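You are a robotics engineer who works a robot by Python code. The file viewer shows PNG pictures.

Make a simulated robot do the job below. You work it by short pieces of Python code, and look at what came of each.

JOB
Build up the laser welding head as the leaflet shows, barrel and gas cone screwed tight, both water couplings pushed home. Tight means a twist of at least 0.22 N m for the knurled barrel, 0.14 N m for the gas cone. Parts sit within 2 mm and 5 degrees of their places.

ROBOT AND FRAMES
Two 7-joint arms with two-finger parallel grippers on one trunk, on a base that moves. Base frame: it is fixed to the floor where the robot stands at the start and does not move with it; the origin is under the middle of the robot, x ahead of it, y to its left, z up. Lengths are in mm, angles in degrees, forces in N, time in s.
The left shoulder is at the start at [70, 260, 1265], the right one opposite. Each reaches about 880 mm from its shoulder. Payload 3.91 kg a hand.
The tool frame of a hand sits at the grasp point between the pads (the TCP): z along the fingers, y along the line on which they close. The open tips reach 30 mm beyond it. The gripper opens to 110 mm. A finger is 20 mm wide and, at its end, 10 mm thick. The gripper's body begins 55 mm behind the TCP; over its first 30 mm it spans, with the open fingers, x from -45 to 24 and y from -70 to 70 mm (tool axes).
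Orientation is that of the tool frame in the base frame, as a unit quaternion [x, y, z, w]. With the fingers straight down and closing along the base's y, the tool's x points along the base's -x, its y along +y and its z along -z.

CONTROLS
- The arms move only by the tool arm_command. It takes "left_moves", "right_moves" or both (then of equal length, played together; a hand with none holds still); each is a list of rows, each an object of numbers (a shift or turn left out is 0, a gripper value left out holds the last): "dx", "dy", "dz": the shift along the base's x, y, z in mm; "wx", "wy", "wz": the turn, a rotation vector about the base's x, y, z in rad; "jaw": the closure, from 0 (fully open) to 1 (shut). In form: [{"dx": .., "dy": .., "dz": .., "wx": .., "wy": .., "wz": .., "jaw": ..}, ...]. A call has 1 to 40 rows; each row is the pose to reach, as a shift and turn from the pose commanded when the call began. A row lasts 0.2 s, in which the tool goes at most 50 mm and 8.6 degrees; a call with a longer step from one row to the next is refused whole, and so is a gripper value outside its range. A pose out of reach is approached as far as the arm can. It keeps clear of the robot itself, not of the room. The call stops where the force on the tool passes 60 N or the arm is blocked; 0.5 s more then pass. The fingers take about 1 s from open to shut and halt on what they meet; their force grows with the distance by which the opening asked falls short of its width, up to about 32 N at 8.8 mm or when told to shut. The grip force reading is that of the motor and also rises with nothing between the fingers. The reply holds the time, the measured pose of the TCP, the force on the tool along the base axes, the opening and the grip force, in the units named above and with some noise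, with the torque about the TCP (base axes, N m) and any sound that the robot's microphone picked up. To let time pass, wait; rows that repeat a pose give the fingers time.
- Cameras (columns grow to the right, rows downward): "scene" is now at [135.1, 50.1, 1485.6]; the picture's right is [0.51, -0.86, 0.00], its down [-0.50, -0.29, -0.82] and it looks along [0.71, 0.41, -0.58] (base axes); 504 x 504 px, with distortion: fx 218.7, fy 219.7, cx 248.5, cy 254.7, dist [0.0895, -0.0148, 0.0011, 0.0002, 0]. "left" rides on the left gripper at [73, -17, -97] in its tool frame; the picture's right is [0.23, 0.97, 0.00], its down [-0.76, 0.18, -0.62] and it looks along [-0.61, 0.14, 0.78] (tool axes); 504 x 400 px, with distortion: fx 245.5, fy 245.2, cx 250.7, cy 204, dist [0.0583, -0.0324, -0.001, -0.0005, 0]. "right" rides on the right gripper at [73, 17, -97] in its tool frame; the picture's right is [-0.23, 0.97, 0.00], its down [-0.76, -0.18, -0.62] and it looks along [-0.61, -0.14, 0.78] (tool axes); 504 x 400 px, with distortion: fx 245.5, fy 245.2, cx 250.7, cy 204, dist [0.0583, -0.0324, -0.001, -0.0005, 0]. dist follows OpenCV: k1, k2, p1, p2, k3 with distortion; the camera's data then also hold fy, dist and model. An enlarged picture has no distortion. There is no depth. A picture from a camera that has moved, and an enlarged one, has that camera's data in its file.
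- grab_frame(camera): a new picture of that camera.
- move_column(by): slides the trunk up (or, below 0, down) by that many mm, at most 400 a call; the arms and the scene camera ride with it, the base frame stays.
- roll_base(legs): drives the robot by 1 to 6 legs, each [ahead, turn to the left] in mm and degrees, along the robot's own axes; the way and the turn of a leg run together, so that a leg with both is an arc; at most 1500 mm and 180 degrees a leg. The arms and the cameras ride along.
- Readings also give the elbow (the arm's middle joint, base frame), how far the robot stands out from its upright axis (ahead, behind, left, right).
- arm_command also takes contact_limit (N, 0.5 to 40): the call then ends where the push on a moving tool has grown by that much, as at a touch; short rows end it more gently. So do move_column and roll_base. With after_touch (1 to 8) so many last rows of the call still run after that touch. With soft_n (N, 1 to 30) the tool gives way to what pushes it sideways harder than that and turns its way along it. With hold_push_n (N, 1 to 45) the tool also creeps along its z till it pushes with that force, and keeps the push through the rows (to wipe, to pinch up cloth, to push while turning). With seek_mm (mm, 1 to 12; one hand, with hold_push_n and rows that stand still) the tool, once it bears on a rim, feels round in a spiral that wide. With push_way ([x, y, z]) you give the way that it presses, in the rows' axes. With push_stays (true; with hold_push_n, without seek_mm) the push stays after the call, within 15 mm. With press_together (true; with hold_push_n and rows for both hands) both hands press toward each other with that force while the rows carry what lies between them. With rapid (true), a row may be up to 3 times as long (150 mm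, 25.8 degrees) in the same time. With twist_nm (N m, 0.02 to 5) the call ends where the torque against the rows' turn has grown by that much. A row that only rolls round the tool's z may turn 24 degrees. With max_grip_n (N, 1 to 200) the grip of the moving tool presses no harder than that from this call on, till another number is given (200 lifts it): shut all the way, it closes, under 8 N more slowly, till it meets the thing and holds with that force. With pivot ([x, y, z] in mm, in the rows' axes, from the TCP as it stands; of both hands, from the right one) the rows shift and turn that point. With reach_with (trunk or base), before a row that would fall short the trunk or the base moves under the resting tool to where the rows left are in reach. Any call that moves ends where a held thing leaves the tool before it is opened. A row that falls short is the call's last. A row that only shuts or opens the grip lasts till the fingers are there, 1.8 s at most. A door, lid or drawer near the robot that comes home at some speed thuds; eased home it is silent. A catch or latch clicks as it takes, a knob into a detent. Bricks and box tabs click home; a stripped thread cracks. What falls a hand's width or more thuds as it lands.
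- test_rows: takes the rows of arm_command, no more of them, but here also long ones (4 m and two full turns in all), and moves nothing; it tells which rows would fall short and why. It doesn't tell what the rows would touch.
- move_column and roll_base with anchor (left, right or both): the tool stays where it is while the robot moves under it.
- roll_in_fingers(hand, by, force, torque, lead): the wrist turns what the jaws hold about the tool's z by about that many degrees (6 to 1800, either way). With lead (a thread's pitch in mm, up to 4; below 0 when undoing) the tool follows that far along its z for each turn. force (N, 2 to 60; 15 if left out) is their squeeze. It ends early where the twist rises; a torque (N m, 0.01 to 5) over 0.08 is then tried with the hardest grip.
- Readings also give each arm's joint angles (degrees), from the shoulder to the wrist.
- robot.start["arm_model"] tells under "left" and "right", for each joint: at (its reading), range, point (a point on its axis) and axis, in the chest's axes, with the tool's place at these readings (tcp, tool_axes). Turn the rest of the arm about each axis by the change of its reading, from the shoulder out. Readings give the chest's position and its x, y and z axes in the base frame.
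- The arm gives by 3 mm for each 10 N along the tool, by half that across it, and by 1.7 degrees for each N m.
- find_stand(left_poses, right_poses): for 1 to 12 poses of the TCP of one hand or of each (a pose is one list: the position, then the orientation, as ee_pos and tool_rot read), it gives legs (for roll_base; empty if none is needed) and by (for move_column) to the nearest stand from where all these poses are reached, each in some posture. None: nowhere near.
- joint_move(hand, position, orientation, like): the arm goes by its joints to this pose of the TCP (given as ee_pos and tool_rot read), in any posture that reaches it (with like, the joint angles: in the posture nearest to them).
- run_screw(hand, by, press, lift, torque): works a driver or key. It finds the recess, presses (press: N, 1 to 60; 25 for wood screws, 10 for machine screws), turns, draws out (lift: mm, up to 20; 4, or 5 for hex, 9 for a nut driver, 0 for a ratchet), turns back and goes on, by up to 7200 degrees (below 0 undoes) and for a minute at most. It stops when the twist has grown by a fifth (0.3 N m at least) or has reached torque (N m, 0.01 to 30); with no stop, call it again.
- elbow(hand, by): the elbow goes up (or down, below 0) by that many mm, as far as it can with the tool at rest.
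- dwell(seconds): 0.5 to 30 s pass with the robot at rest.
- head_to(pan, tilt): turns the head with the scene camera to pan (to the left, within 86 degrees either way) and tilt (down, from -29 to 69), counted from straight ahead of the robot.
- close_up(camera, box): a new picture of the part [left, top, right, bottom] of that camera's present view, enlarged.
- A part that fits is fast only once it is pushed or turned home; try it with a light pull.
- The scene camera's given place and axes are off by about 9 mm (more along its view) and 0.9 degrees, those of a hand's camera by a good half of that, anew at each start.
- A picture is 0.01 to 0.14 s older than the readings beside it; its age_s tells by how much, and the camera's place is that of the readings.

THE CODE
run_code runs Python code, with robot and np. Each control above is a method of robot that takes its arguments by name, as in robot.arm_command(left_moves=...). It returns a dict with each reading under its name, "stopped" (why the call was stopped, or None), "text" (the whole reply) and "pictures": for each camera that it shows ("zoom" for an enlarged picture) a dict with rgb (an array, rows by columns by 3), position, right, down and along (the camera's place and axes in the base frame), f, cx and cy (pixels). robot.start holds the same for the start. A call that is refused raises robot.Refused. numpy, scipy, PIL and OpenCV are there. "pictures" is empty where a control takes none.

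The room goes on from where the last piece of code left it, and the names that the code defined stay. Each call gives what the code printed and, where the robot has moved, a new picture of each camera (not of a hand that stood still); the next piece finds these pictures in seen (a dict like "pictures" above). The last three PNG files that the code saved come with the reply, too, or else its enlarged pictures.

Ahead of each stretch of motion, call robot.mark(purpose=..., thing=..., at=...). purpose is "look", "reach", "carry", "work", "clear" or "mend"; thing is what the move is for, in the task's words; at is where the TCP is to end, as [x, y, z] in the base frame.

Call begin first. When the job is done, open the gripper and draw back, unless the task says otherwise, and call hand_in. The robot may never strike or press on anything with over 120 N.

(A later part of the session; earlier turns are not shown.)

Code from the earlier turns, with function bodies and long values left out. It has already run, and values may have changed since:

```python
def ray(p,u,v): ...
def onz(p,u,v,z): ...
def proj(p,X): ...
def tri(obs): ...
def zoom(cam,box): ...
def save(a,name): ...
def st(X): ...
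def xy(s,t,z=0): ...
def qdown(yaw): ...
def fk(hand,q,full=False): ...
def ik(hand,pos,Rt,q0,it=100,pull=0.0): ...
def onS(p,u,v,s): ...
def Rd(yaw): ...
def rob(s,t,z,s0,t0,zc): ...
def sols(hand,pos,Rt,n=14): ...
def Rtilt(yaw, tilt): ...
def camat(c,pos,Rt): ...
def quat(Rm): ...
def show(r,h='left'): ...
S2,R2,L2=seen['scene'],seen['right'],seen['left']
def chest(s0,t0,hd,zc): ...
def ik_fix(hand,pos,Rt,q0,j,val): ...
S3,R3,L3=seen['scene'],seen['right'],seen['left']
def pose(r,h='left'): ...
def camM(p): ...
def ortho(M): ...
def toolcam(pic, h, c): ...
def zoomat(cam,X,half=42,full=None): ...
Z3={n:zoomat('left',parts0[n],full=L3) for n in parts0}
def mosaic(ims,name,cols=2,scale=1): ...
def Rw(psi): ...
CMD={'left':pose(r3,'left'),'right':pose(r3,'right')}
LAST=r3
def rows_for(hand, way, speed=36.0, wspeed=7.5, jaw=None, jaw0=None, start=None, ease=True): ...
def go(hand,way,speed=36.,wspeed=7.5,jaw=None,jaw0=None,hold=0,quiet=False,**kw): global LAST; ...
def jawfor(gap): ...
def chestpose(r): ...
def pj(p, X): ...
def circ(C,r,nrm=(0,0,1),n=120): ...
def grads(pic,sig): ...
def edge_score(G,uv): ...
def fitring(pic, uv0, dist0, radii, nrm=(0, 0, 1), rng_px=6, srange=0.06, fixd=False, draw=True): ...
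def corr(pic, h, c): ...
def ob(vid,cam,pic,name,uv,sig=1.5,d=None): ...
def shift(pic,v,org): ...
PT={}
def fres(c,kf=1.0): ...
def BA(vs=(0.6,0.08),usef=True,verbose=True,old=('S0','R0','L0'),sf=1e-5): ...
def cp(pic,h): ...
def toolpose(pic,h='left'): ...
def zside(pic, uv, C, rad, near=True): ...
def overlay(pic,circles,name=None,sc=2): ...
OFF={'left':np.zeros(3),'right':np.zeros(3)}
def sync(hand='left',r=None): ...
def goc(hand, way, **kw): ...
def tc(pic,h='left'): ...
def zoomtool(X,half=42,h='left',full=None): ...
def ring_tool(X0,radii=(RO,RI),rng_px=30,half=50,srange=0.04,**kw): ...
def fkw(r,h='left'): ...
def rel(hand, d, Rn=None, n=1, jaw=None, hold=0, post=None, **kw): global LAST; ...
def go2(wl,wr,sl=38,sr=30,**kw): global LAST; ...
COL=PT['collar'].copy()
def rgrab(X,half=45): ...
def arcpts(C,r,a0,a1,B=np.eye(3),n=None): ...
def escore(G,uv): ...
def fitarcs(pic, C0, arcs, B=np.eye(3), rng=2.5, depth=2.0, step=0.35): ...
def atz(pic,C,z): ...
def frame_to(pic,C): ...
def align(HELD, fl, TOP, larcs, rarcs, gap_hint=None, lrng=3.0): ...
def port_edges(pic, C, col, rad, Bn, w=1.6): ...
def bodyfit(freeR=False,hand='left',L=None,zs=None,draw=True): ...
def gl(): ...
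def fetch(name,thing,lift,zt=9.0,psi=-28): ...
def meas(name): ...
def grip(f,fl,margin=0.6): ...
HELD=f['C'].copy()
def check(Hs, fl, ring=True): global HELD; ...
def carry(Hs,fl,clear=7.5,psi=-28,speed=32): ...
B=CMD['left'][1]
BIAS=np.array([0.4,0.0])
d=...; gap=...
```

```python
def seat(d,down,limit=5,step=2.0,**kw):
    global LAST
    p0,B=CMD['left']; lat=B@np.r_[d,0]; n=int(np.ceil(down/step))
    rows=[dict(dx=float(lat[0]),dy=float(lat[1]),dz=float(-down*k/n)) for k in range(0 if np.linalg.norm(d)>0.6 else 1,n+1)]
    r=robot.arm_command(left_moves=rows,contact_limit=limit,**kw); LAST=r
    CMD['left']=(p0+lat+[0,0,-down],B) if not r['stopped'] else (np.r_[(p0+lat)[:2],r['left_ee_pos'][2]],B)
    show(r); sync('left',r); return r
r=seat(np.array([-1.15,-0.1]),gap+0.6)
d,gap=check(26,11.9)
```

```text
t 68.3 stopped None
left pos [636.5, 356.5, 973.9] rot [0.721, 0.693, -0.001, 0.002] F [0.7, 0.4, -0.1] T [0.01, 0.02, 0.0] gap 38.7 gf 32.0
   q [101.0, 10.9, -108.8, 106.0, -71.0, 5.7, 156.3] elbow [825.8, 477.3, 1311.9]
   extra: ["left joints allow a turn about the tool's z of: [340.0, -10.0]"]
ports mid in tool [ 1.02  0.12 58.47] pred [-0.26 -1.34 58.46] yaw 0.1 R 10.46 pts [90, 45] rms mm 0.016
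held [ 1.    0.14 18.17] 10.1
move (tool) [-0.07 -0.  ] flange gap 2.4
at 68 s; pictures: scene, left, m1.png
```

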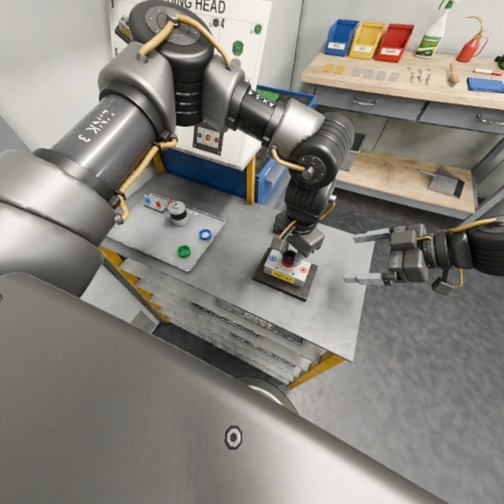

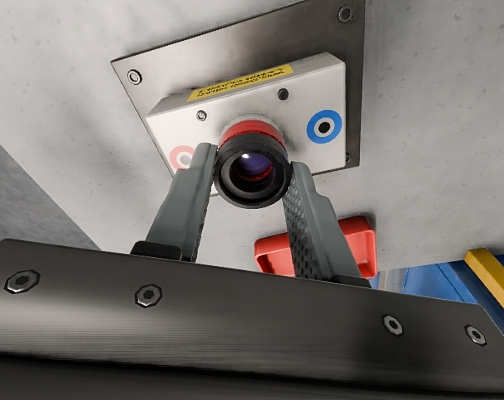

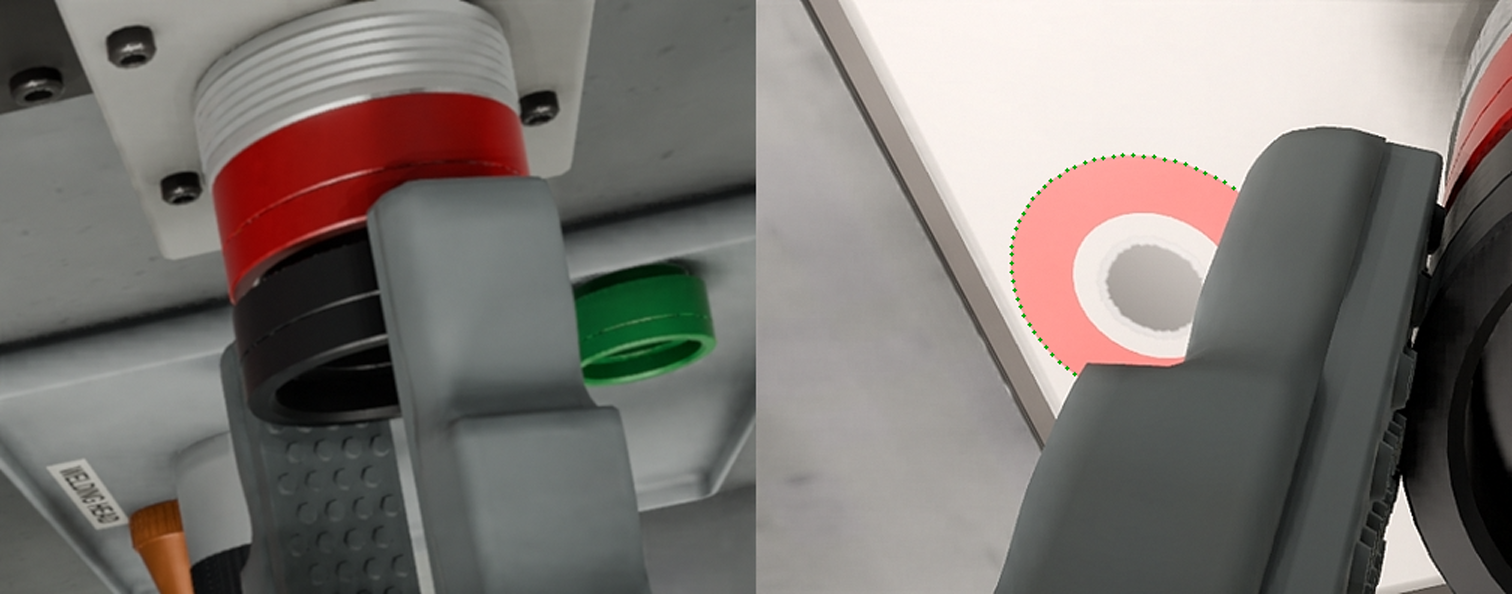

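```python
print(r['text'][-400:], CMD['left'][0])
r=seat(np.zeros(2),2.6,limit=4,step=1.3)
d,gap=check(26,11.9)
```

```text
9.8, 11.1, 77.8]
right_elbow: [99.9, 193.2, 1282.1]
left joints allow a turn about the tool's z of: [340.0, -10.0]
trunk travel left (down, up): [-761.0, 179.0]
robot x, y, heading: [358.8, 747.1, -64.3]
stands out: [559.0, 284.0, 368.0, 548.0]
chest position: [358.9, 745.2, 1249.9]
chest axes: [[0.4329, -0.9014, -0.0002], [0.9014, 0.4329, 0.0001], [0.0, -0.0002, 1.0]]
head pan, tilt: [24.9, 54.9] [635.58 353.76 972.95]
t 69.4 stopped stopped in row 2 (left hand): the force on the tool changed by as much as was asked; the commanded pose now lies on the row's line, as far along as the tool got
left pos [636.5, 356.5, 973.9] rot [0.721, 0.693, -0.001, 0.002] F [0.0, -0.4, 0.0] T [0.03, 0.01, 0.01] gap 38.7 gf 31.5
   q [100.9, 11.0, -108.7, 106.0, -71.1, 5.7, 156.3] elbow [825.8, 477.3, 1311.9]
   extra: ["left joints allow a turn about the tool's z of: [340.0, -10.0]", "stopped in row 2 (left hand): the force on the tool changed by as much as was asked; the commanded pose now lies on the row's line, as far along as the tool got"]
ports mid in tool [ 0.98  0.05 58.48] pred [-0.24 -1.47 58.48] yaw 0.1 R 10.47 pts [90, 45] rms mm 0.015
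held [ 1.    0.15 18.17] 10.0
move (tool) [-0.11 -0.06] flange gap 2.41
at 69 s; pictures: scene, m1.png
```

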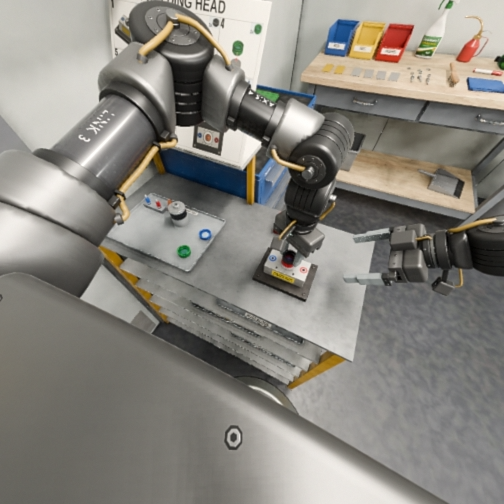

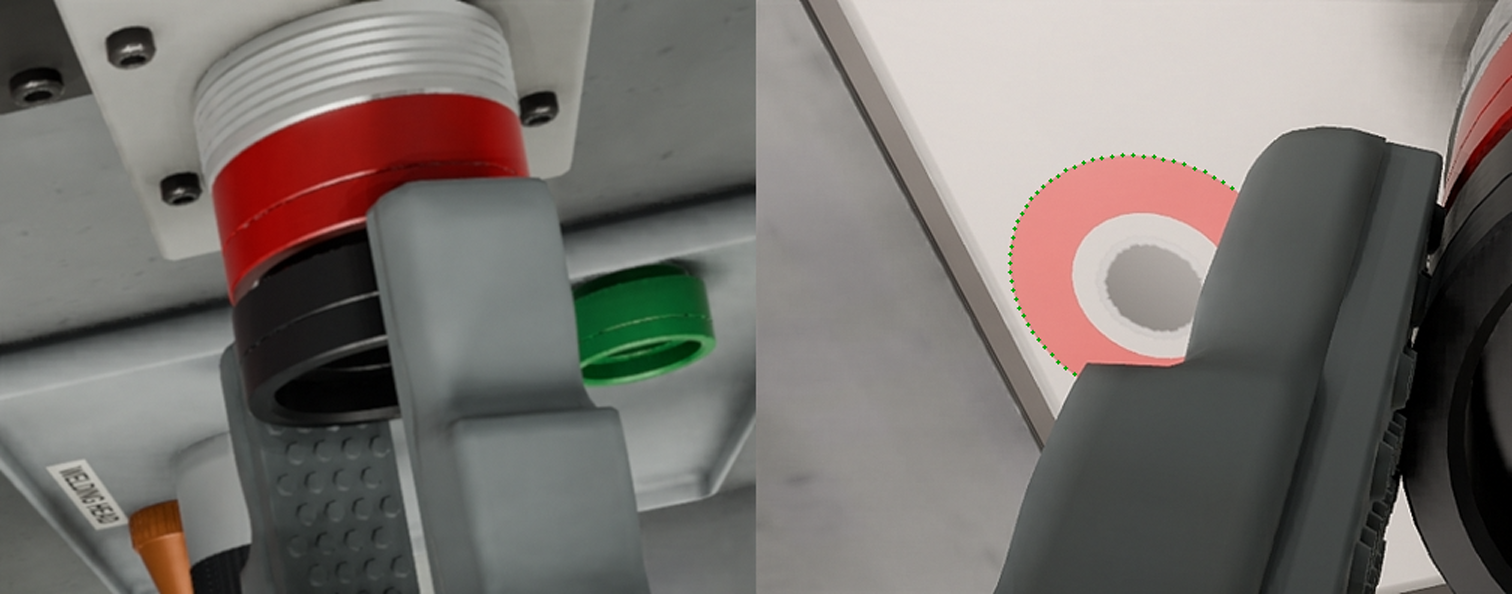

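```python
def release(thing,gapo=58):
    global LAST
    robot.mark(purpose='clear',thing=thing,at=[float(v) for v in CMD['left'][0]])
    r=robot.arm_command(left_moves=[dict(jaw=jawfor(gapo))]); LAST=r; show(r); sync('left',r)
    bf=bodyfit(); f=ring_tool(HELD+[0,0,1.5],rng_px=20,half=56); d=bf['B']@(f['C']-bf['M']); print('ring top from ports mid (base axes)',d,f['s'])
    zr_=rgrab(np.array([COL[0],COL[1],916.7+d[2]-10]),42); mosaic([zr_,f['im']],'m1.png',2,1.5); return d
d=release('black spacer ring')
```

```text
t 69.9 stopped None
left pos [636.6, 355.6, 974.7] rot [0.721, 0.693, -0.001, 0.002] F [-0.5, -1.1, -1.0] T [0.01, 0.0, 0.0] gap 57.7 gf 0.2
   q [100.9, 11.1, -108.7, 106.2, -71.1, 5.6, 156.3] elbow [821.9, 482.0, 1312.0]
   extra: ["left joints allow a turn about the tool's z of: [340.0, -10.0]"]
ports mid in tool [ 0.37 -0.66 58.27] pred [ 0.22 -0.64 58.87] yaw 0.2 R 10.47 pts [90, 19] rms mm 0.017
ring top from ports mid (base axes) [ 0.23  0.49 37.94] 11.518578570745674
at 70 s; pictures: scene, left, m1.png
```

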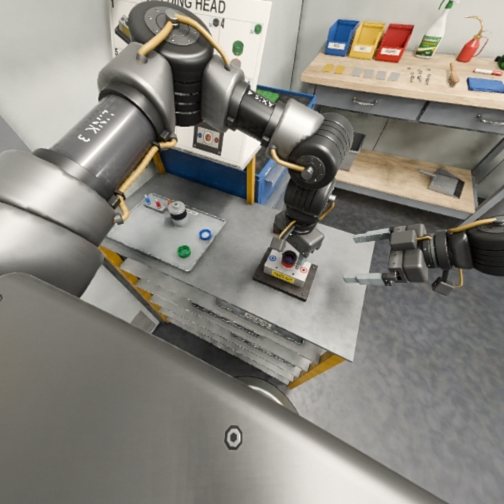

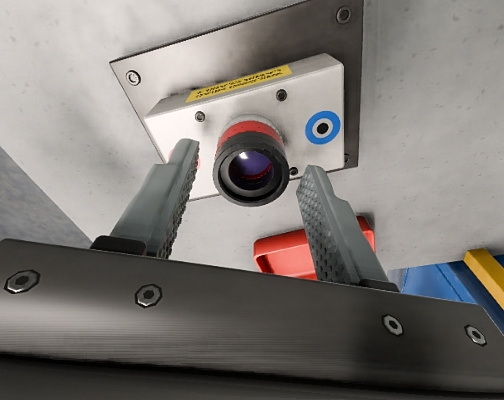

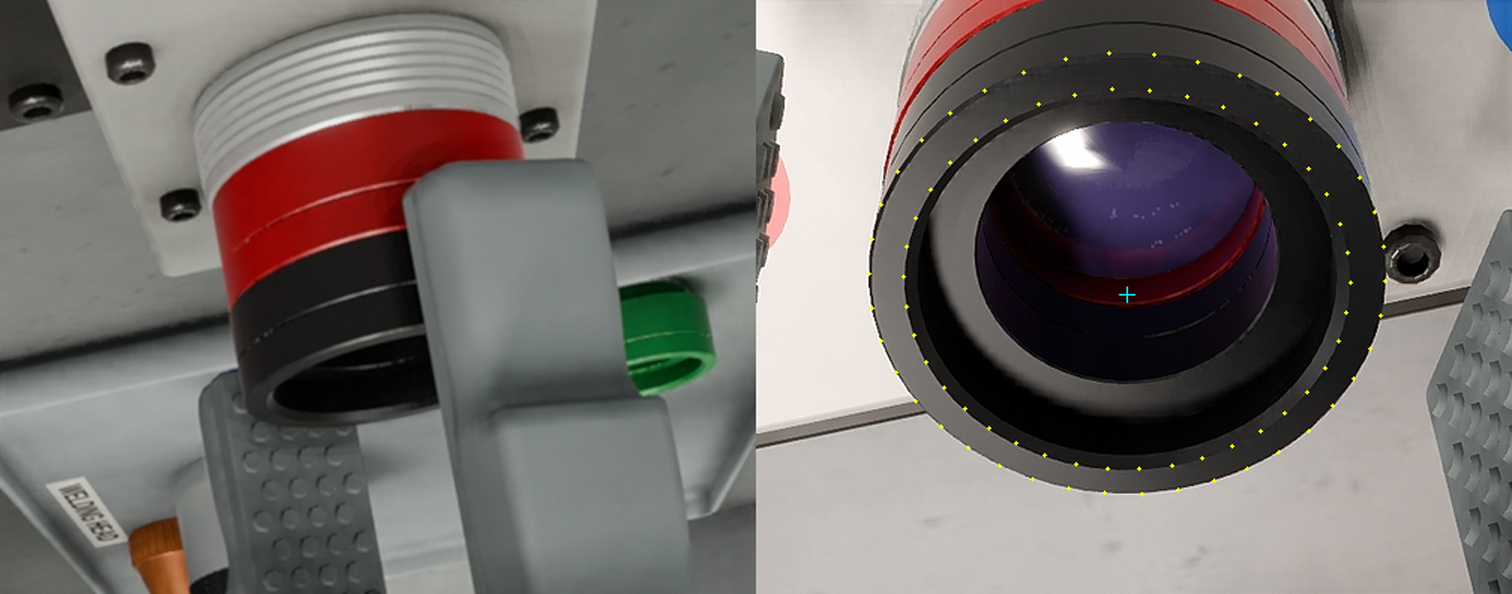

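```python
c3=cp(L3,'left'); c2=cp(L2,'left')
for a,b in [((219,35),(191,107)),((248,178),(232,213))]:
    X,e=tri([(c3,*a),(cp(S3,'scene'),*((189,273) if a[1]<100 else (225,224)))]); print(st(X),e)
for uv in [(22,2),(85,390)]: print('rim by green',st(onz(cp(Z3['green'],'left'),uv[0]+6,uv[1],872)))
for uv in [(120,2),(205,390)]: print('rim by blue',st(onz(cp(Z3['blue'],'left'),uv[0]+4,uv[1],872)))
for n in ('green','blue','barrel','cone','cred','cblue'): print(n,st(PT[n]))
```

```text
[990.86 167.62 868.4 ] [1.7522500966776973, 1.7522500966778614]
[984.17 -51.35 874.95] [1.2306265196430544, 1.2306265196429287]
rim by green [988.62 156.09 872.  ]
rim by green [980.64  68.29 872.  ]
rim by blue [988.44  78.54 872.  ]
rim by blue [985.71 -41.88 872.  ]
green [1036.32  116.11  883.32]
blue [1014.87   28.17  879.14]
barrel [1124.15    6.26  942.04]
cone [1187.95  -28.8   904.68]
cred [1222.14   -7.51  913.04]
cblue [1266.55   -8.15  912.84]
at 70 s; pictures: none, as the robot has not moved
```

```python
def fetch(name,thing,lift,zt=9.0,psi=-28,psi0=-28):
    OFF['left']=np.zeros(3)
    p0=CMD['left'][0].copy(); X=PT[name]; tgt=np.array([X[0],X[1],X[2]+30-zt])
    u=(X-p0); u[2]=0; u/=np.linalg.norm(u)
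    robot.mark(purpose='reach',thing=thing,at=[float(v) for v in tgt])
    r=goc('left',[(p0+[0,0,lift*0.7],Rw(psi0)),(p0+u*25+[0,0,lift+5],Rw(psi0)),(tgt-u*25+[0,0,65],Rw(psi)),(tgt+[0,0,35],Rw(psi)),(tgt,Rw(psi))],speed=36,hold=1)
    return meas(name)
f=fetch('green','green lens ring',36,zt=11.5)
```

```text
t 73.2 stopped None
left pos [887.4, 549.4, 900.8] rot [0.721, 0.693, -0.001, 0.002] F [-0.3, 0.0, 0.7] T [-0.01, 0.0, 0.02] gap 57.7 gf 0.0
   q [99.1, 58.3, -123.6, 120.3, -64.9, -8.6, 120.7] elbow [1000.0, 730.9, 1269.1]
   extra: ["left joints allow a turn about the tool's z of: [290.0, -50.0]"]
   err [ 0.1   1.55 -1.02] [-0.24 -0.08  0.03] elbow st [1216.44  233.44 1269.1 ]
   cam-TCP [886.76 550.14 901.36] miss [-0.53  2.29 -0.46] tilt [-0.19 -0.06 -0.07]
pred [-2.21  0.61 18.05] ring in tool [-3.01  1.28 17.78] 10.674652854084002
edges below the top at [(np.float64(15.7), np.float64(4.6)), (np.float64(4.9), np.float64(4.5)), (np.float64(5.5), np.float64(4.0))]
at 73 s; pictures: scene, left, m1.png
```

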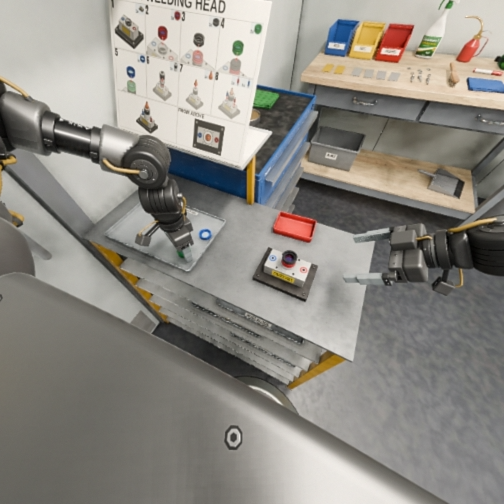

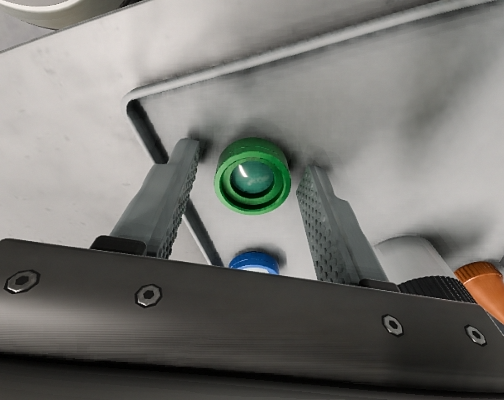

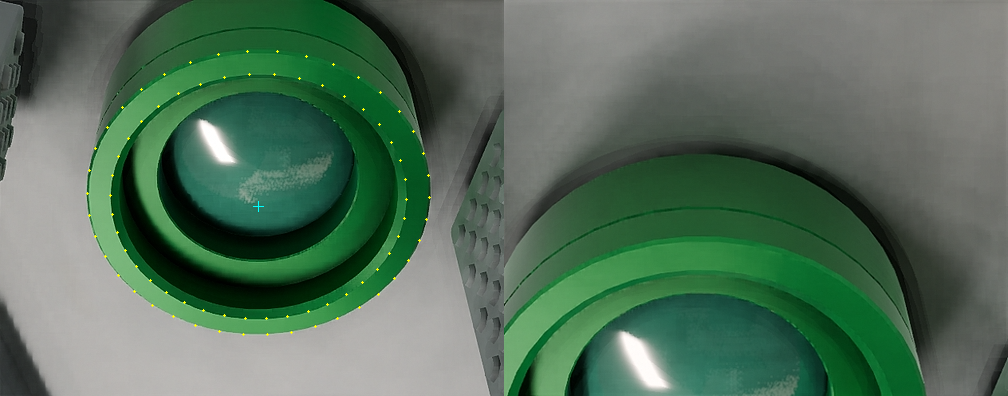

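```python
def carry(Hs,fl,clear=6.5,psi=-28,psi0=-28,speed=32,lift=30):
    Rg=Rw(psi); top=np.array([COL[0],COL[1],916.7+Hs]); tgt=top-Rg@np.array([HELD[0],HELD[1],HELD[2]+fl+5+clear])
    OFF['left']=np.array([-0.2,-0.7,0.])
    p0=CMD['left'][0]-OFF['left']; u=tgt-p0; u[2]=0; L=np.linalg.norm(u); u/=L
    a=p0+u*30; a[2]=p0[2]+lift+22; b=tgt-u*85; b[2]=tgt[2]+6; c=tgt-u*12+[0,0,7]
    return goc('left',[(p0+[0,0,lift],Rw(psi0)),(a,Rw(psi0+(psi-psi0)*0.15)),(b,Rg),(c,Rg),(tgt,Rg)],speed=speed,hold=2)
f=grip(f,16.0,2.8); HELD=f['C'].copy()
assert abs(HELD[0])<3 and 15<HELD[2]<19.5 and LAST['left_finger_gap']>37
robot.mark(purpose='carry',thing='green lens ring',at=[float(COL[0]),float(COL[1]),916.7+38+33])
r=carry(38,16.0)
d,gap=check(38,16.0)
```

```text
t 74.3 stopped None
left pos [887.7, 546.6, 899.3] rot [0.721, 0.693, -0.001, 0.001] F [0.6, 1.6, 0.2] T [0.01, -0.01, 0.01] gap 38.8 gf 31.9
   q [98.9, 57.8, -123.4, 119.2, -64.9, -8.1, 120.3] elbow [996.5, 726.1, 1268.7]
   extra: ["left joints allow a turn about the tool's z of: [290.0, -50.0]"]
   cam-TCP [888.27 546.19 900.89] moved [ 1.51 -3.95 -0.47] asked [ 1.16 -3.06 -0.98] tilt [-0.06 -0.05  0.03]
held [ 1.59  0.15 17.04] 9.284122792625816
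t 77.6 stopped None
left pos [636.9, 354.5, 998.4] rot [0.721, 0.693, -0.001, 0.001] F [-0.4, 0.5, -0.2] T [-0.04, -0.01, 0.01] gap 38.8 gf 31.9
   q [104.6, 11.1, -108.5, 107.1, -70.9, 9.0, 157.3] elbow [823.1, 485.5, 1334.0]
   extra: ["left joints allow a turn about the tool's z of: [340.0, -10.0]"]
   err [ 1.71  0.84 -0.84] [-0.16  0.    0.03] elbow st [ 951.63   87.17 1334.  ]
   cam-TCP [634.91 355.61 997.88] miss [-0.48  1.26 -1.36] tilt [-0.15  0.04 -0.06]
ports mid in tool [ 1.    0.24 82.09] pred [ 0.76  1.03 81.22] yaw 0.04 R 10.46 pts [90, 62] rms mm 0.016
held [ 1.62  0.17 17.03] 9.9
move (tool) [-0.7   0.06] flange gap 11.05
at 78 s; pictures: scene, left, m1.png
```

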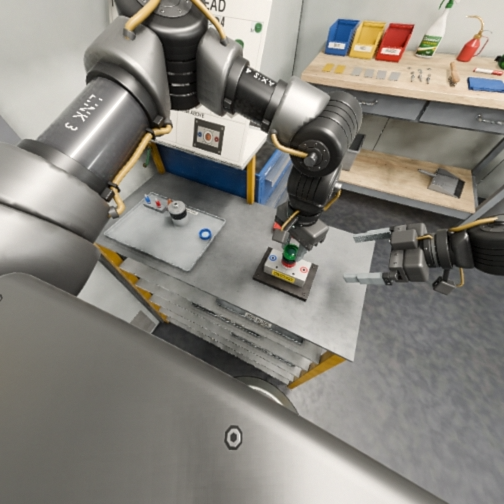

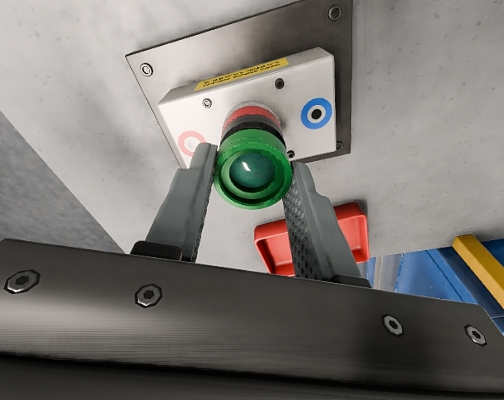

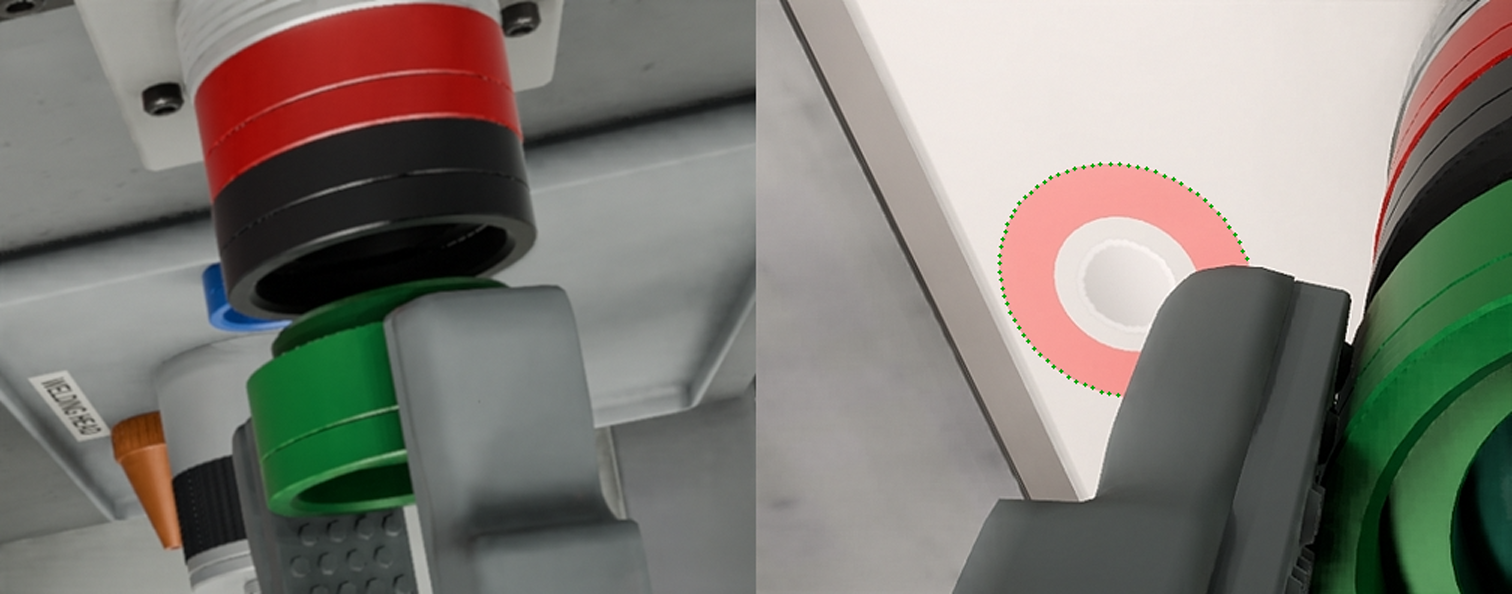

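```python
BIAS=np.array([0.1,0.0]); B=CMD['left'][1]
r=rel('left',B@np.r_[d+BIAS,gap-6.5],n=2)
d,gap=check(38,16.0,False)
if np.linalg.norm(d+BIAS)<1.6:
    r=seat(d+BIAS,gap+1.2)
    d,gap=check(38,16.0)
```

```text
t 78.4 stopped None
left pos [635.6, 354.8, 994.1] rot [0.721, 0.693, -0.001, 0.001] F [-0.2, 1.1, -0.6] T [0.0, 0.01, 0.0] gap 38.8 gf 32.2
   q [104.0, 10.9, -108.7, 106.8, -70.8, 8.5, 157.2] elbow [822.6, 484.3, 1329.4]
   extra: ["left joints allow a turn about the tool's z of: [340.0, -10.0]"]
   cam-TCP [634.96 354.57 992.88] moved [ 0.05 -1.05 -5.  ] asked [ 0.04 -0.6  -4.55] tilt [-0.06 -0.05 -0.05]
ports mid in tool [ 1.3   0.88 77.63] pred [ 1.66  0.82 76.23] yaw 0.06 R 10.47 pts [90, 58] rms mm 0.015
move (tool) [-0.33  0.76] flange gap 6.58
t 79.7 stopped None
left pos [636.0, 352.7, 986.8] rot [0.721, 0.693, 0.0, 0.0] F [-0.6, 0.3, 1.1] T [0.05, -0.04, 0.0] gap 38.8 gf 32.4
   q [103.3, 10.8, -109.1, 106.2, -70.5, 7.9, 156.6] elbow [820.1, 479.8, 1328.8]
   extra: ["left joints allow a turn about the tool's z of: [340.0, -10.0]"]
ports mid in tool [ 2.6  -0.45 70.93] pred [ 2.46 -0.   70.91] yaw 0.07 R 10.47 pts [90, 60] rms mm 0.017
held [ 1.61  0.17 17.04] 9.7
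move (tool) [ 0.99 -0.56] flange gap -0.11
at 80 s; pictures: scene, left, m1.png
```

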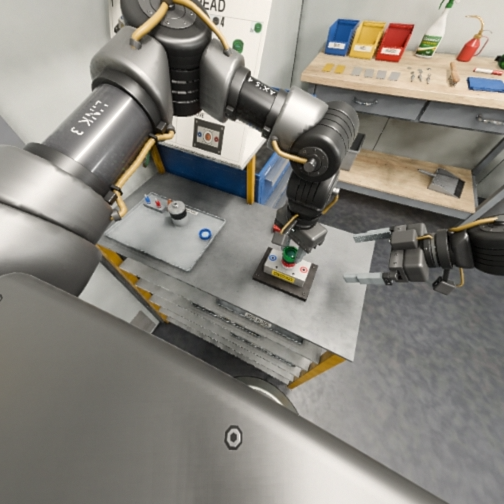

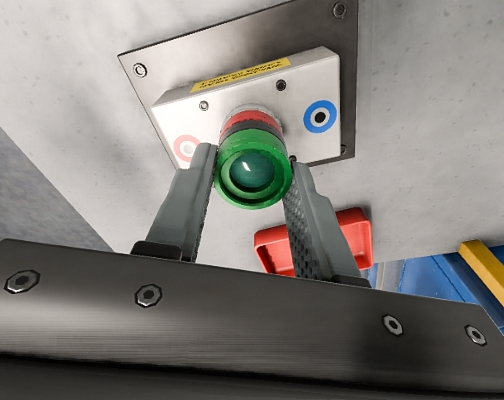

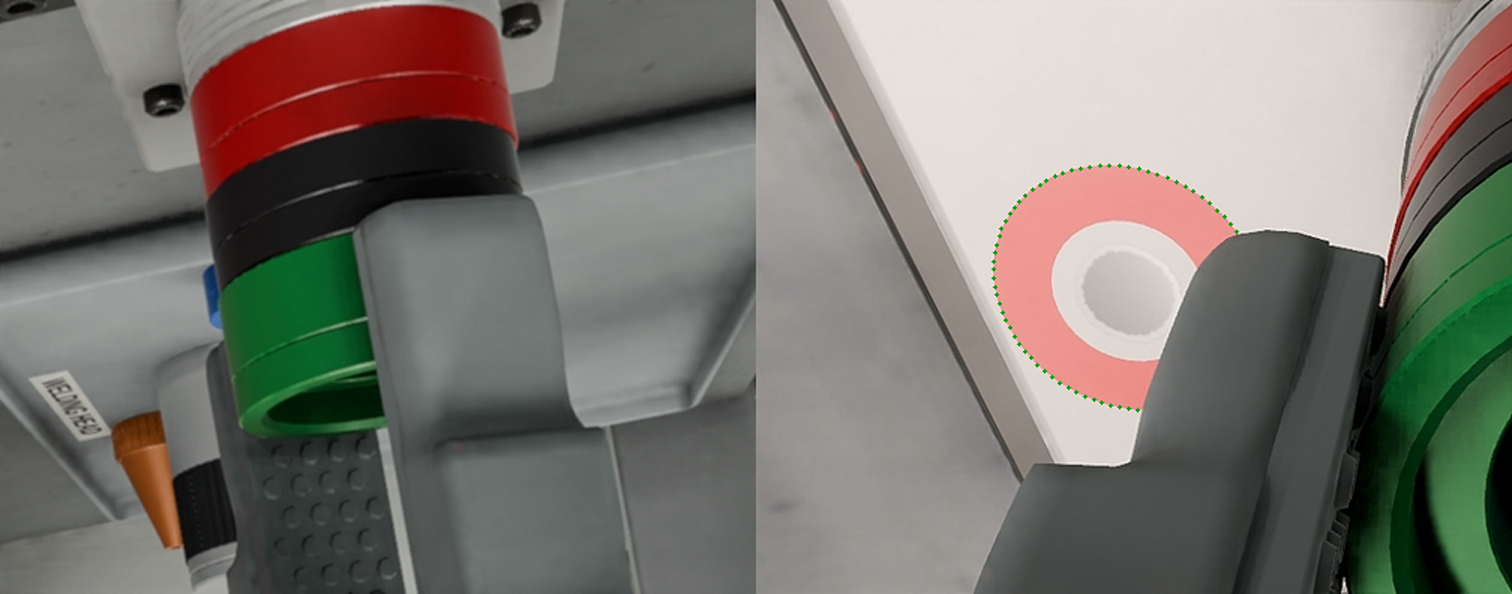

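```python
r=rel('left',B@np.array([0.7,-0.4,0.0]))
d,gap=check(38,16.0,False)
d=release('green lens ring')
```

```text
t 80.2 stopped None
left pos [635.2, 355.4, 986.7] rot [0.721, 0.693, 0.0, 0.001] F [0.3, -0.3, 0.9] T [0.01, -0.03, -0.03] gap 38.8 gf 31.6
   q [103.3, 10.9, -109.0, 106.7, -70.6, 7.7, 157.1] elbow [824.0, 481.0, 1323.4]
   extra: ["left joints allow a turn about the tool's z of: [340.0, -10.0]"]
   cam-TCP [635.77 354.81 986.22] moved [ 0.04  1.11 -1.35] asked [-0.37  0.72  0.  ] tilt [-0.16 -0.06  0.01]
ports mid in tool [ 1.13  0.29 70.83] pred [ 1.5   0.01 69.56] yaw 0.14 R 10.46 pts [90, 55] rms mm 0.016
move (tool) [-0.56  0.18] flange gap -0.21
t 80.8 stopped None
left pos [634.8, 355.7, 984.8] rot [0.721, 0.693, 0.0, 0.001] F [0.4, -0.5, 0.8] T [-0.04, -0.01, 0.0] gap 57.8 gf 0.0
   q [103.1, 10.8, -109.1, 106.6, -70.6, 7.6, 157.0] elbow [824.1, 481.3, 1325.9]
   extra: ["left joints allow a turn about the tool's z of: [340.0, -10.0]"]
ports mid in tool [ 1.34  0.27 69.53] pred [ 1.01 -0.06 69.44] yaw 0.12 R 10.47 pts [90, 24] rms mm 0.023
ring top from ports mid (base axes) [-0.28  0.45 53.83] 10.646669536215295
at 81 s; pictures: scene, left, m1.png
```

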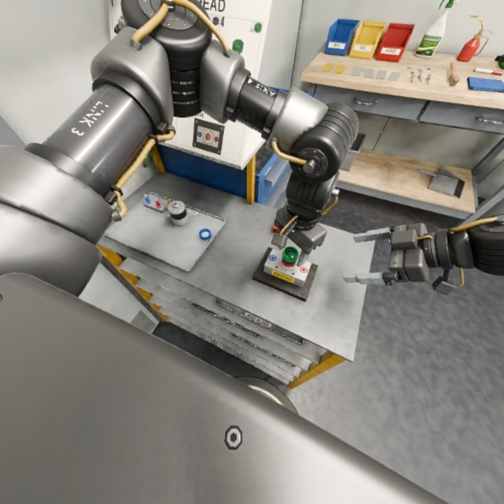

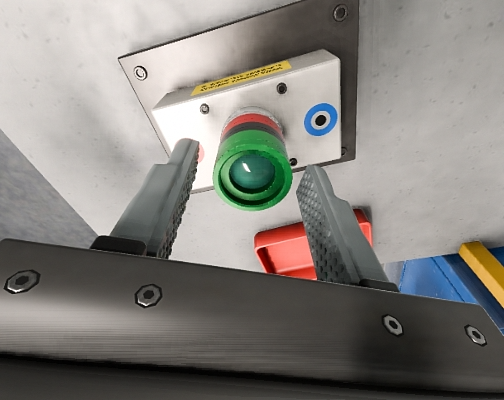

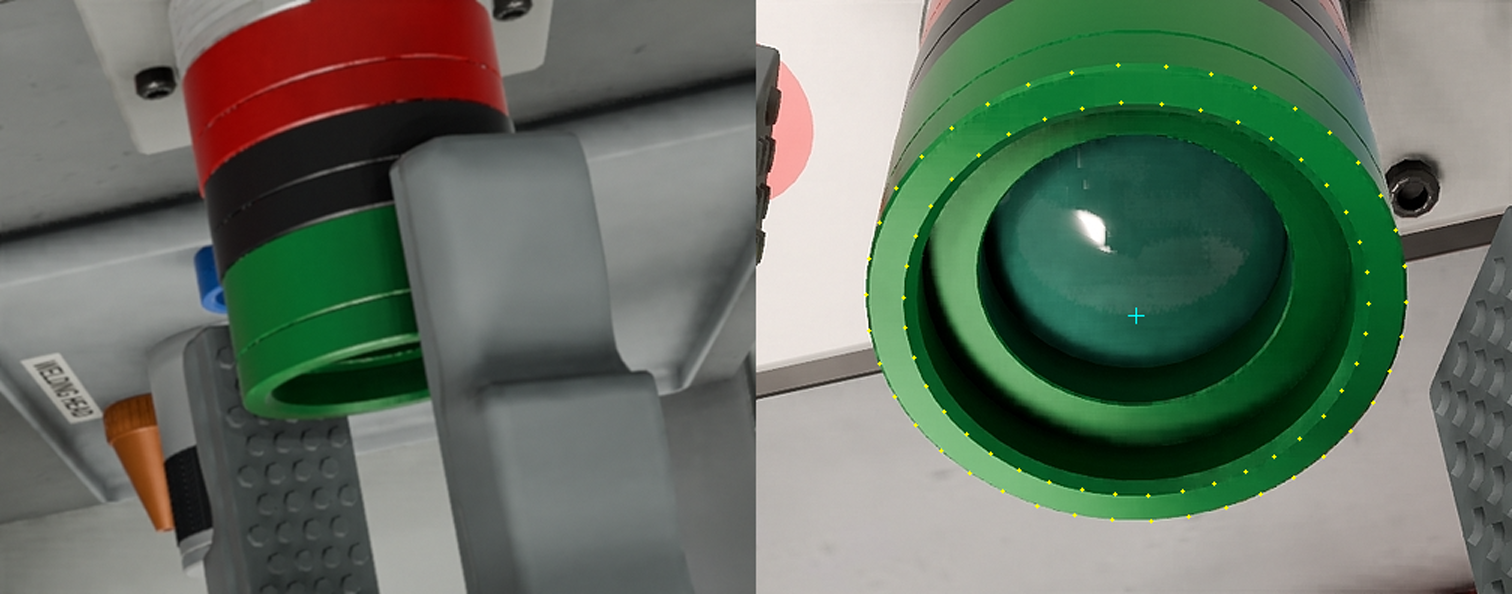

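```python
f=fetch('blue','blue window ring',36,zt=8.0,psi=-84)
```

```text
t 84.0 stopped None
left pos [907.1, 460.1, 898.4] rot [0.962, 0.273, -0.002, 0.001] F [0.2, -0.6, 0.0] T [-0.02, 0.0, 0.01] gap 57.8 gf 0.0
   q [97.6, 46.8, -123.2, 101.6, -61.7, -0.1, 59.2] elbow [978.6, 659.3, 1271.1]
   extra: ["left joints allow a turn about the tool's z of: [230.0, -110.0]"]
   err [ 1.61  0.91 -2.74] [-0.17  0.19 -0.01] elbow st [1166.49  177.85 1271.1 ]
   cam-TCP [908.94 460.53 899.64] miss [ 3.46  1.35 -1.5 ] tilt [-0.13  0.23  0.02]
pred [-3.55 -0.67 20.52] ring in tool [-3.15 -0.41 20.59] 12.431271713499566
edges below the top at [(np.float64(12.4), np.float64(5.8)), (np.float64(5.5), np.float64(4.9)), (np.float64(6.0), np.float64(4.0))]
at 84 s; pictures: scene, left, m1.png
```

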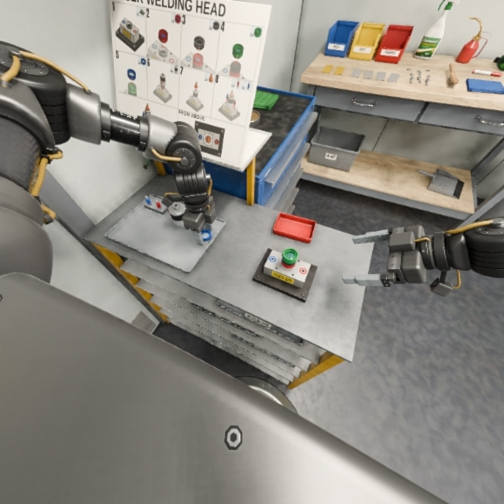

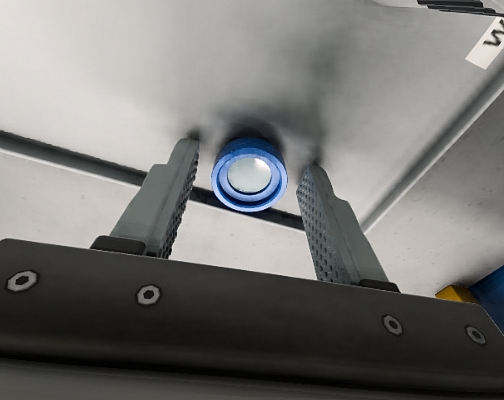

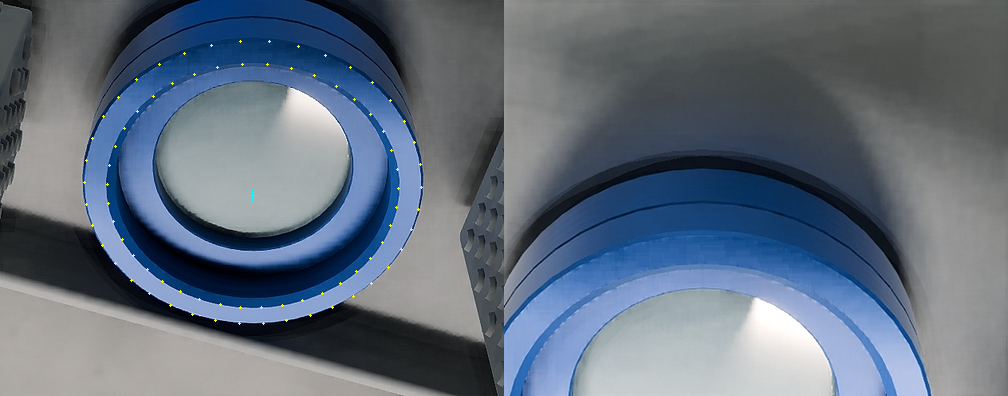

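```python
f['C'][0]*=0.7
f=grip(f,12.0,1.2); HELD=f['C'].copy()
assert abs(HELD[0])<3 and 17<HELD[2]<20.5 and LAST['left_finger_gap']>37
robot.mark(purpose='carry',thing='blue window ring',at=[float(COL[0]),float(COL[1]),916.7+54+31])
r=carry(54,12.0,psi0=-84)
d,gap=check(54,12.0)
```

```text
t 84.9 stopped None
left pos [904.0, 458.7, 896.5] rot [0.962, 0.273, -0.002, 0.001] F [0.1, 0.4, 0.9] T [-0.01, 0.0, 0.01] gap 38.7 gf 31.8
   q [97.4, 46.4, -122.9, 101.8, -61.8, -0.3, 59.9] elbow [975.2, 653.6, 1274.7]
   extra: ["left joints allow a turn about the tool's z of: [230.0, -110.0]"]
   cam-TCP [903.1  459.36 899.12] moved [-5.85 -1.18 -0.52] asked [-2.09 -0.81 -1.39] tilt [-0.26  0.29 -0.03]
held [ 0.84  0.15 19.6 ] 11.885153575862159
t 88.2 stopped None
left pos [635.0, 355.9, 1015.6] rot [0.723, 0.691, -0.004, 0.002] F [0.0, 0.3, -0.2] T [0.02, 0.01, 0.02] gap 38.7 gf 31.9
   q [106.0, 11.4, -107.9, 108.1, -71.0, 10.1, 157.6] elbow [824.0, 487.4, 1348.3]
   extra: ["left joints allow a turn about the tool's z of: [340.0, -10.0]"]
   err [-0.22  1.49  1.8 ] [-0.48  0.17 -0.29] elbow st [ 953.26   88.51 1348.3 ]
   cam-TCP [ 636.37  357.2  1015.01] miss [0.94 2.08 1.21] tilt [-0.42  0.1  -0.32]
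ports mid in tool [ 0.    0.74 98.9 ] pred [-0.37 -0.25 98.36] yaw 0.14 R 10.46 pts [90, 71] rms mm 0.016
held [ 0.82  0.16 19.57] 9.2
move (tool) [-1.23  0.51] flange gap 13.3
at 88 s; pictures: scene, left, m1.png
```

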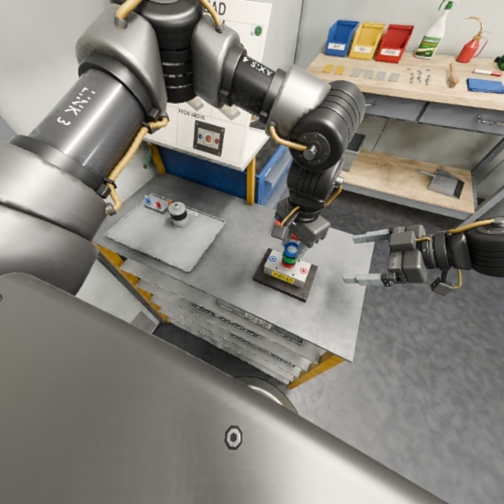

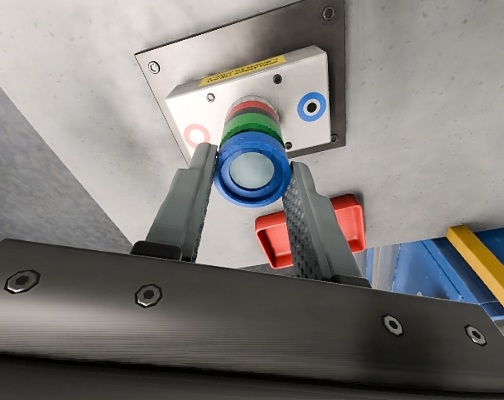

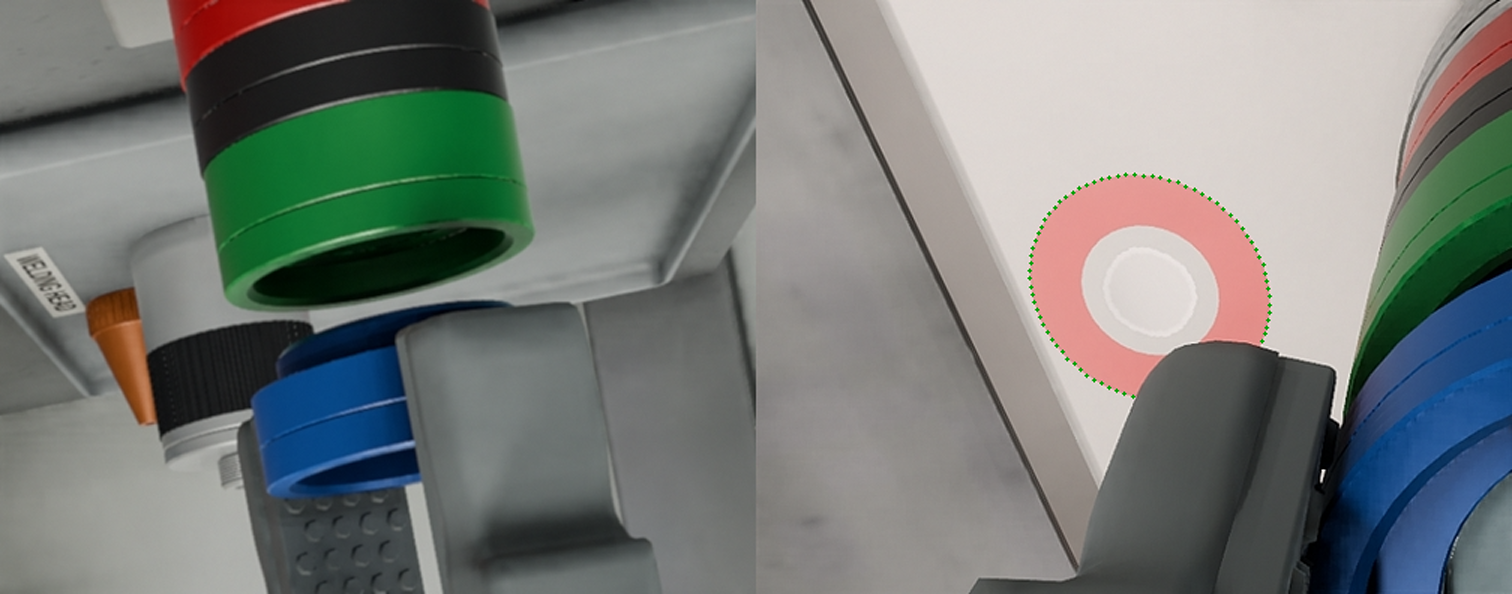

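```python
def truerot(hand='left'):
    B1=toolpose(robot.grab_frame(camera=hand)['pictures'][hand],hand)[1]; B2=pose(LAST,hand)[1]
    CMD[hand]=(CMD[hand][0],ortho(B1+B2))
truerot(); B=Rw(-28); BIAS=np.array([0.3,0.0])
r=rel('left',B@np.r_[(d+BIAS)*0.8,gap-6.6],Rn=B,n=2)
d,gap=check(54,12.0,False)
if np.linalg.norm(d+BIAS)<1.6:
    r=seat((d+BIAS)*0.8,gap+0.8)
    d,gap=check(54,12.0)
```

```text
t 88.8 stopped None
left pos [636.7, 356.0, 1007.0] rot [0.72, 0.694, 0.001, 0.001] F [-0.5, 0.8, -0.1] T [0.0, 0.0, 0.0] gap 38.7 gf 31.8
   q [105.2, 11.0, -108.4, 107.2, -71.1, 9.7, 157.6] elbow [821.1, 487.4, 1341.9]
   extra: ["left joints allow a turn about the tool's z of: [340.0, -10.0]"]
   cam-TCP [ 635.49  355.71 1007.52] moved [-0.87 -1.48 -7.49] asked [ 0.38 -0.76 -6.7 ] tilt [ 0.01 -0.14  0.08]
ports mid in tool [ 0.63 -0.35 91.31] pred [ 0.4   0.19 90.87] yaw 0.04 R 10.46 pts [90, 68] rms mm 0.016
move (tool) [-0.19 -0.37] flange gap 5.71
t 90.4 stopped stopped in row 4 (left hand): the force on the tool changed by as much as was asked; the commanded pose now lies on the row's line, as far along as the tool got
left pos [635.7, 355.2, 1001.7] rot [0.72, 0.694, 0.001, 0.001] F [0.4, -0.1, 1.1] T [0.0, -0.01, -0.01] gap 38.7 gf 31.8
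   q [104.6, 10.9, -108.7, 106.8, -70.9, 9.1, 157.3] elbow [820.5, 482.6, 1339.7]
   extra: ["left joints allow a turn about the tool's z of: [340.0, -10.0]", "stopped in row 4 (left hand): the force on the tool changed by as much as was asked; the commanded pose now lies on the row's line, as far along as the tool got"]
ports mid in tool [ 1.62 -0.33 86.31] pred [ 0.98  0.87 86.19] yaw 0.11 R 10.46 pts [90, 67] rms mm 0.017
held [ 0.81  0.16 19.58] 9.2
move (tool) [ 0.72 -0.32] flange gap 0.71
at 90 s; pictures: scene, left, m1.png
```

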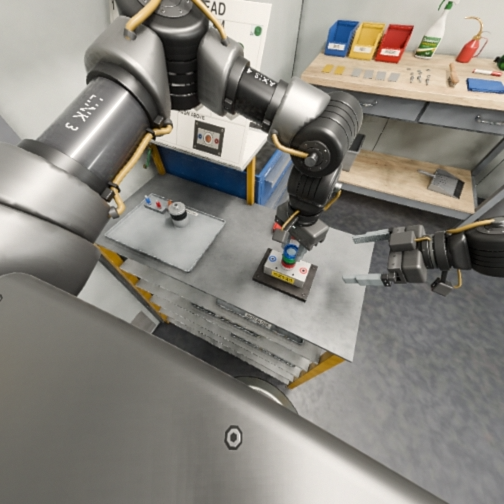

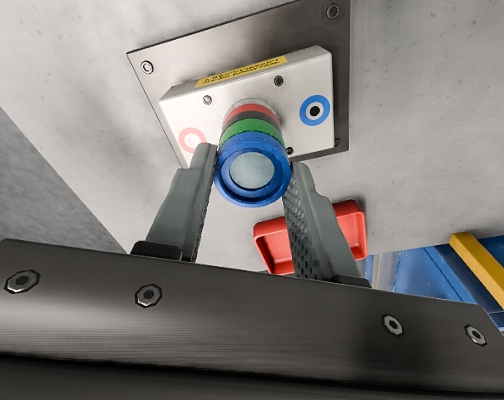

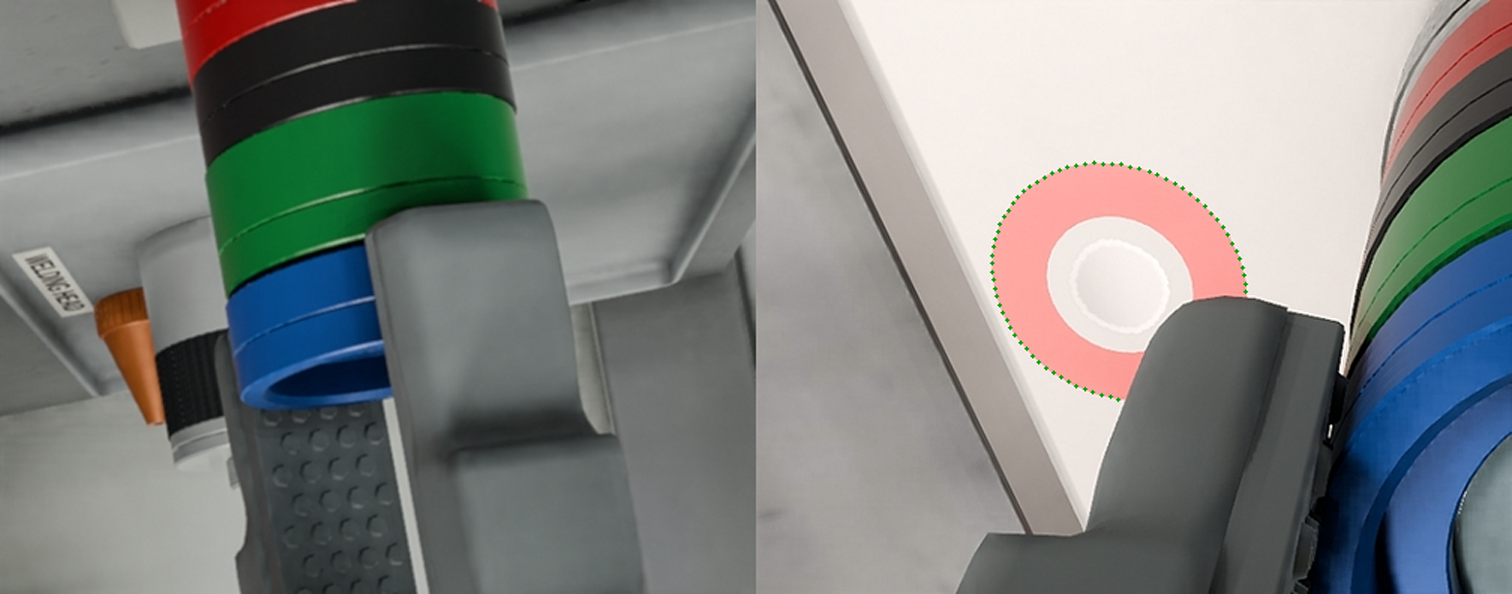

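```python
d=release('blue window ring',76)
g=robot.grab_frame(camera='scene')['pictures']['scene']; S8=g
zs8=zoomat('scene',PT['barrel']-[0,0,30],40,full=cp(g,'scene'))
g=robot.grab_frame(camera='right')['pictures']['right']
mosaic([zs8,zoomat('right',[COL[0],COL[1],950],60,full=cp(g,'right'))],'m2.png',2,1.5)
```

```text
t 91.1 stopped None
left pos [635.8, 355.0, 1001.4] rot [0.72, 0.694, 0.001, 0.001] F [0.0, 0.6, -0.8] T [0.0, 0.02, -0.01] gap 75.7 gf 0.1
   q [104.6, 10.9, -108.7, 106.8, -70.9, 9.1, 157.3] elbow [820.5, 482.6, 1339.7]
   extra: ["left joints allow a turn about the tool's z of: [340.0, -10.0]"]
ports mid in tool [ 1.85 -0.38 86.08] pred [ 1.24  0.75 85.97] yaw 0.11 R 10.46 pts [90, 77] rms mm 0.017
ring top from ports mid (base axes) [-0.73 -0.19 65.9 ] 9.968265006902545
at 91 s; pictures: scene, left, m1.png, m2.png
```

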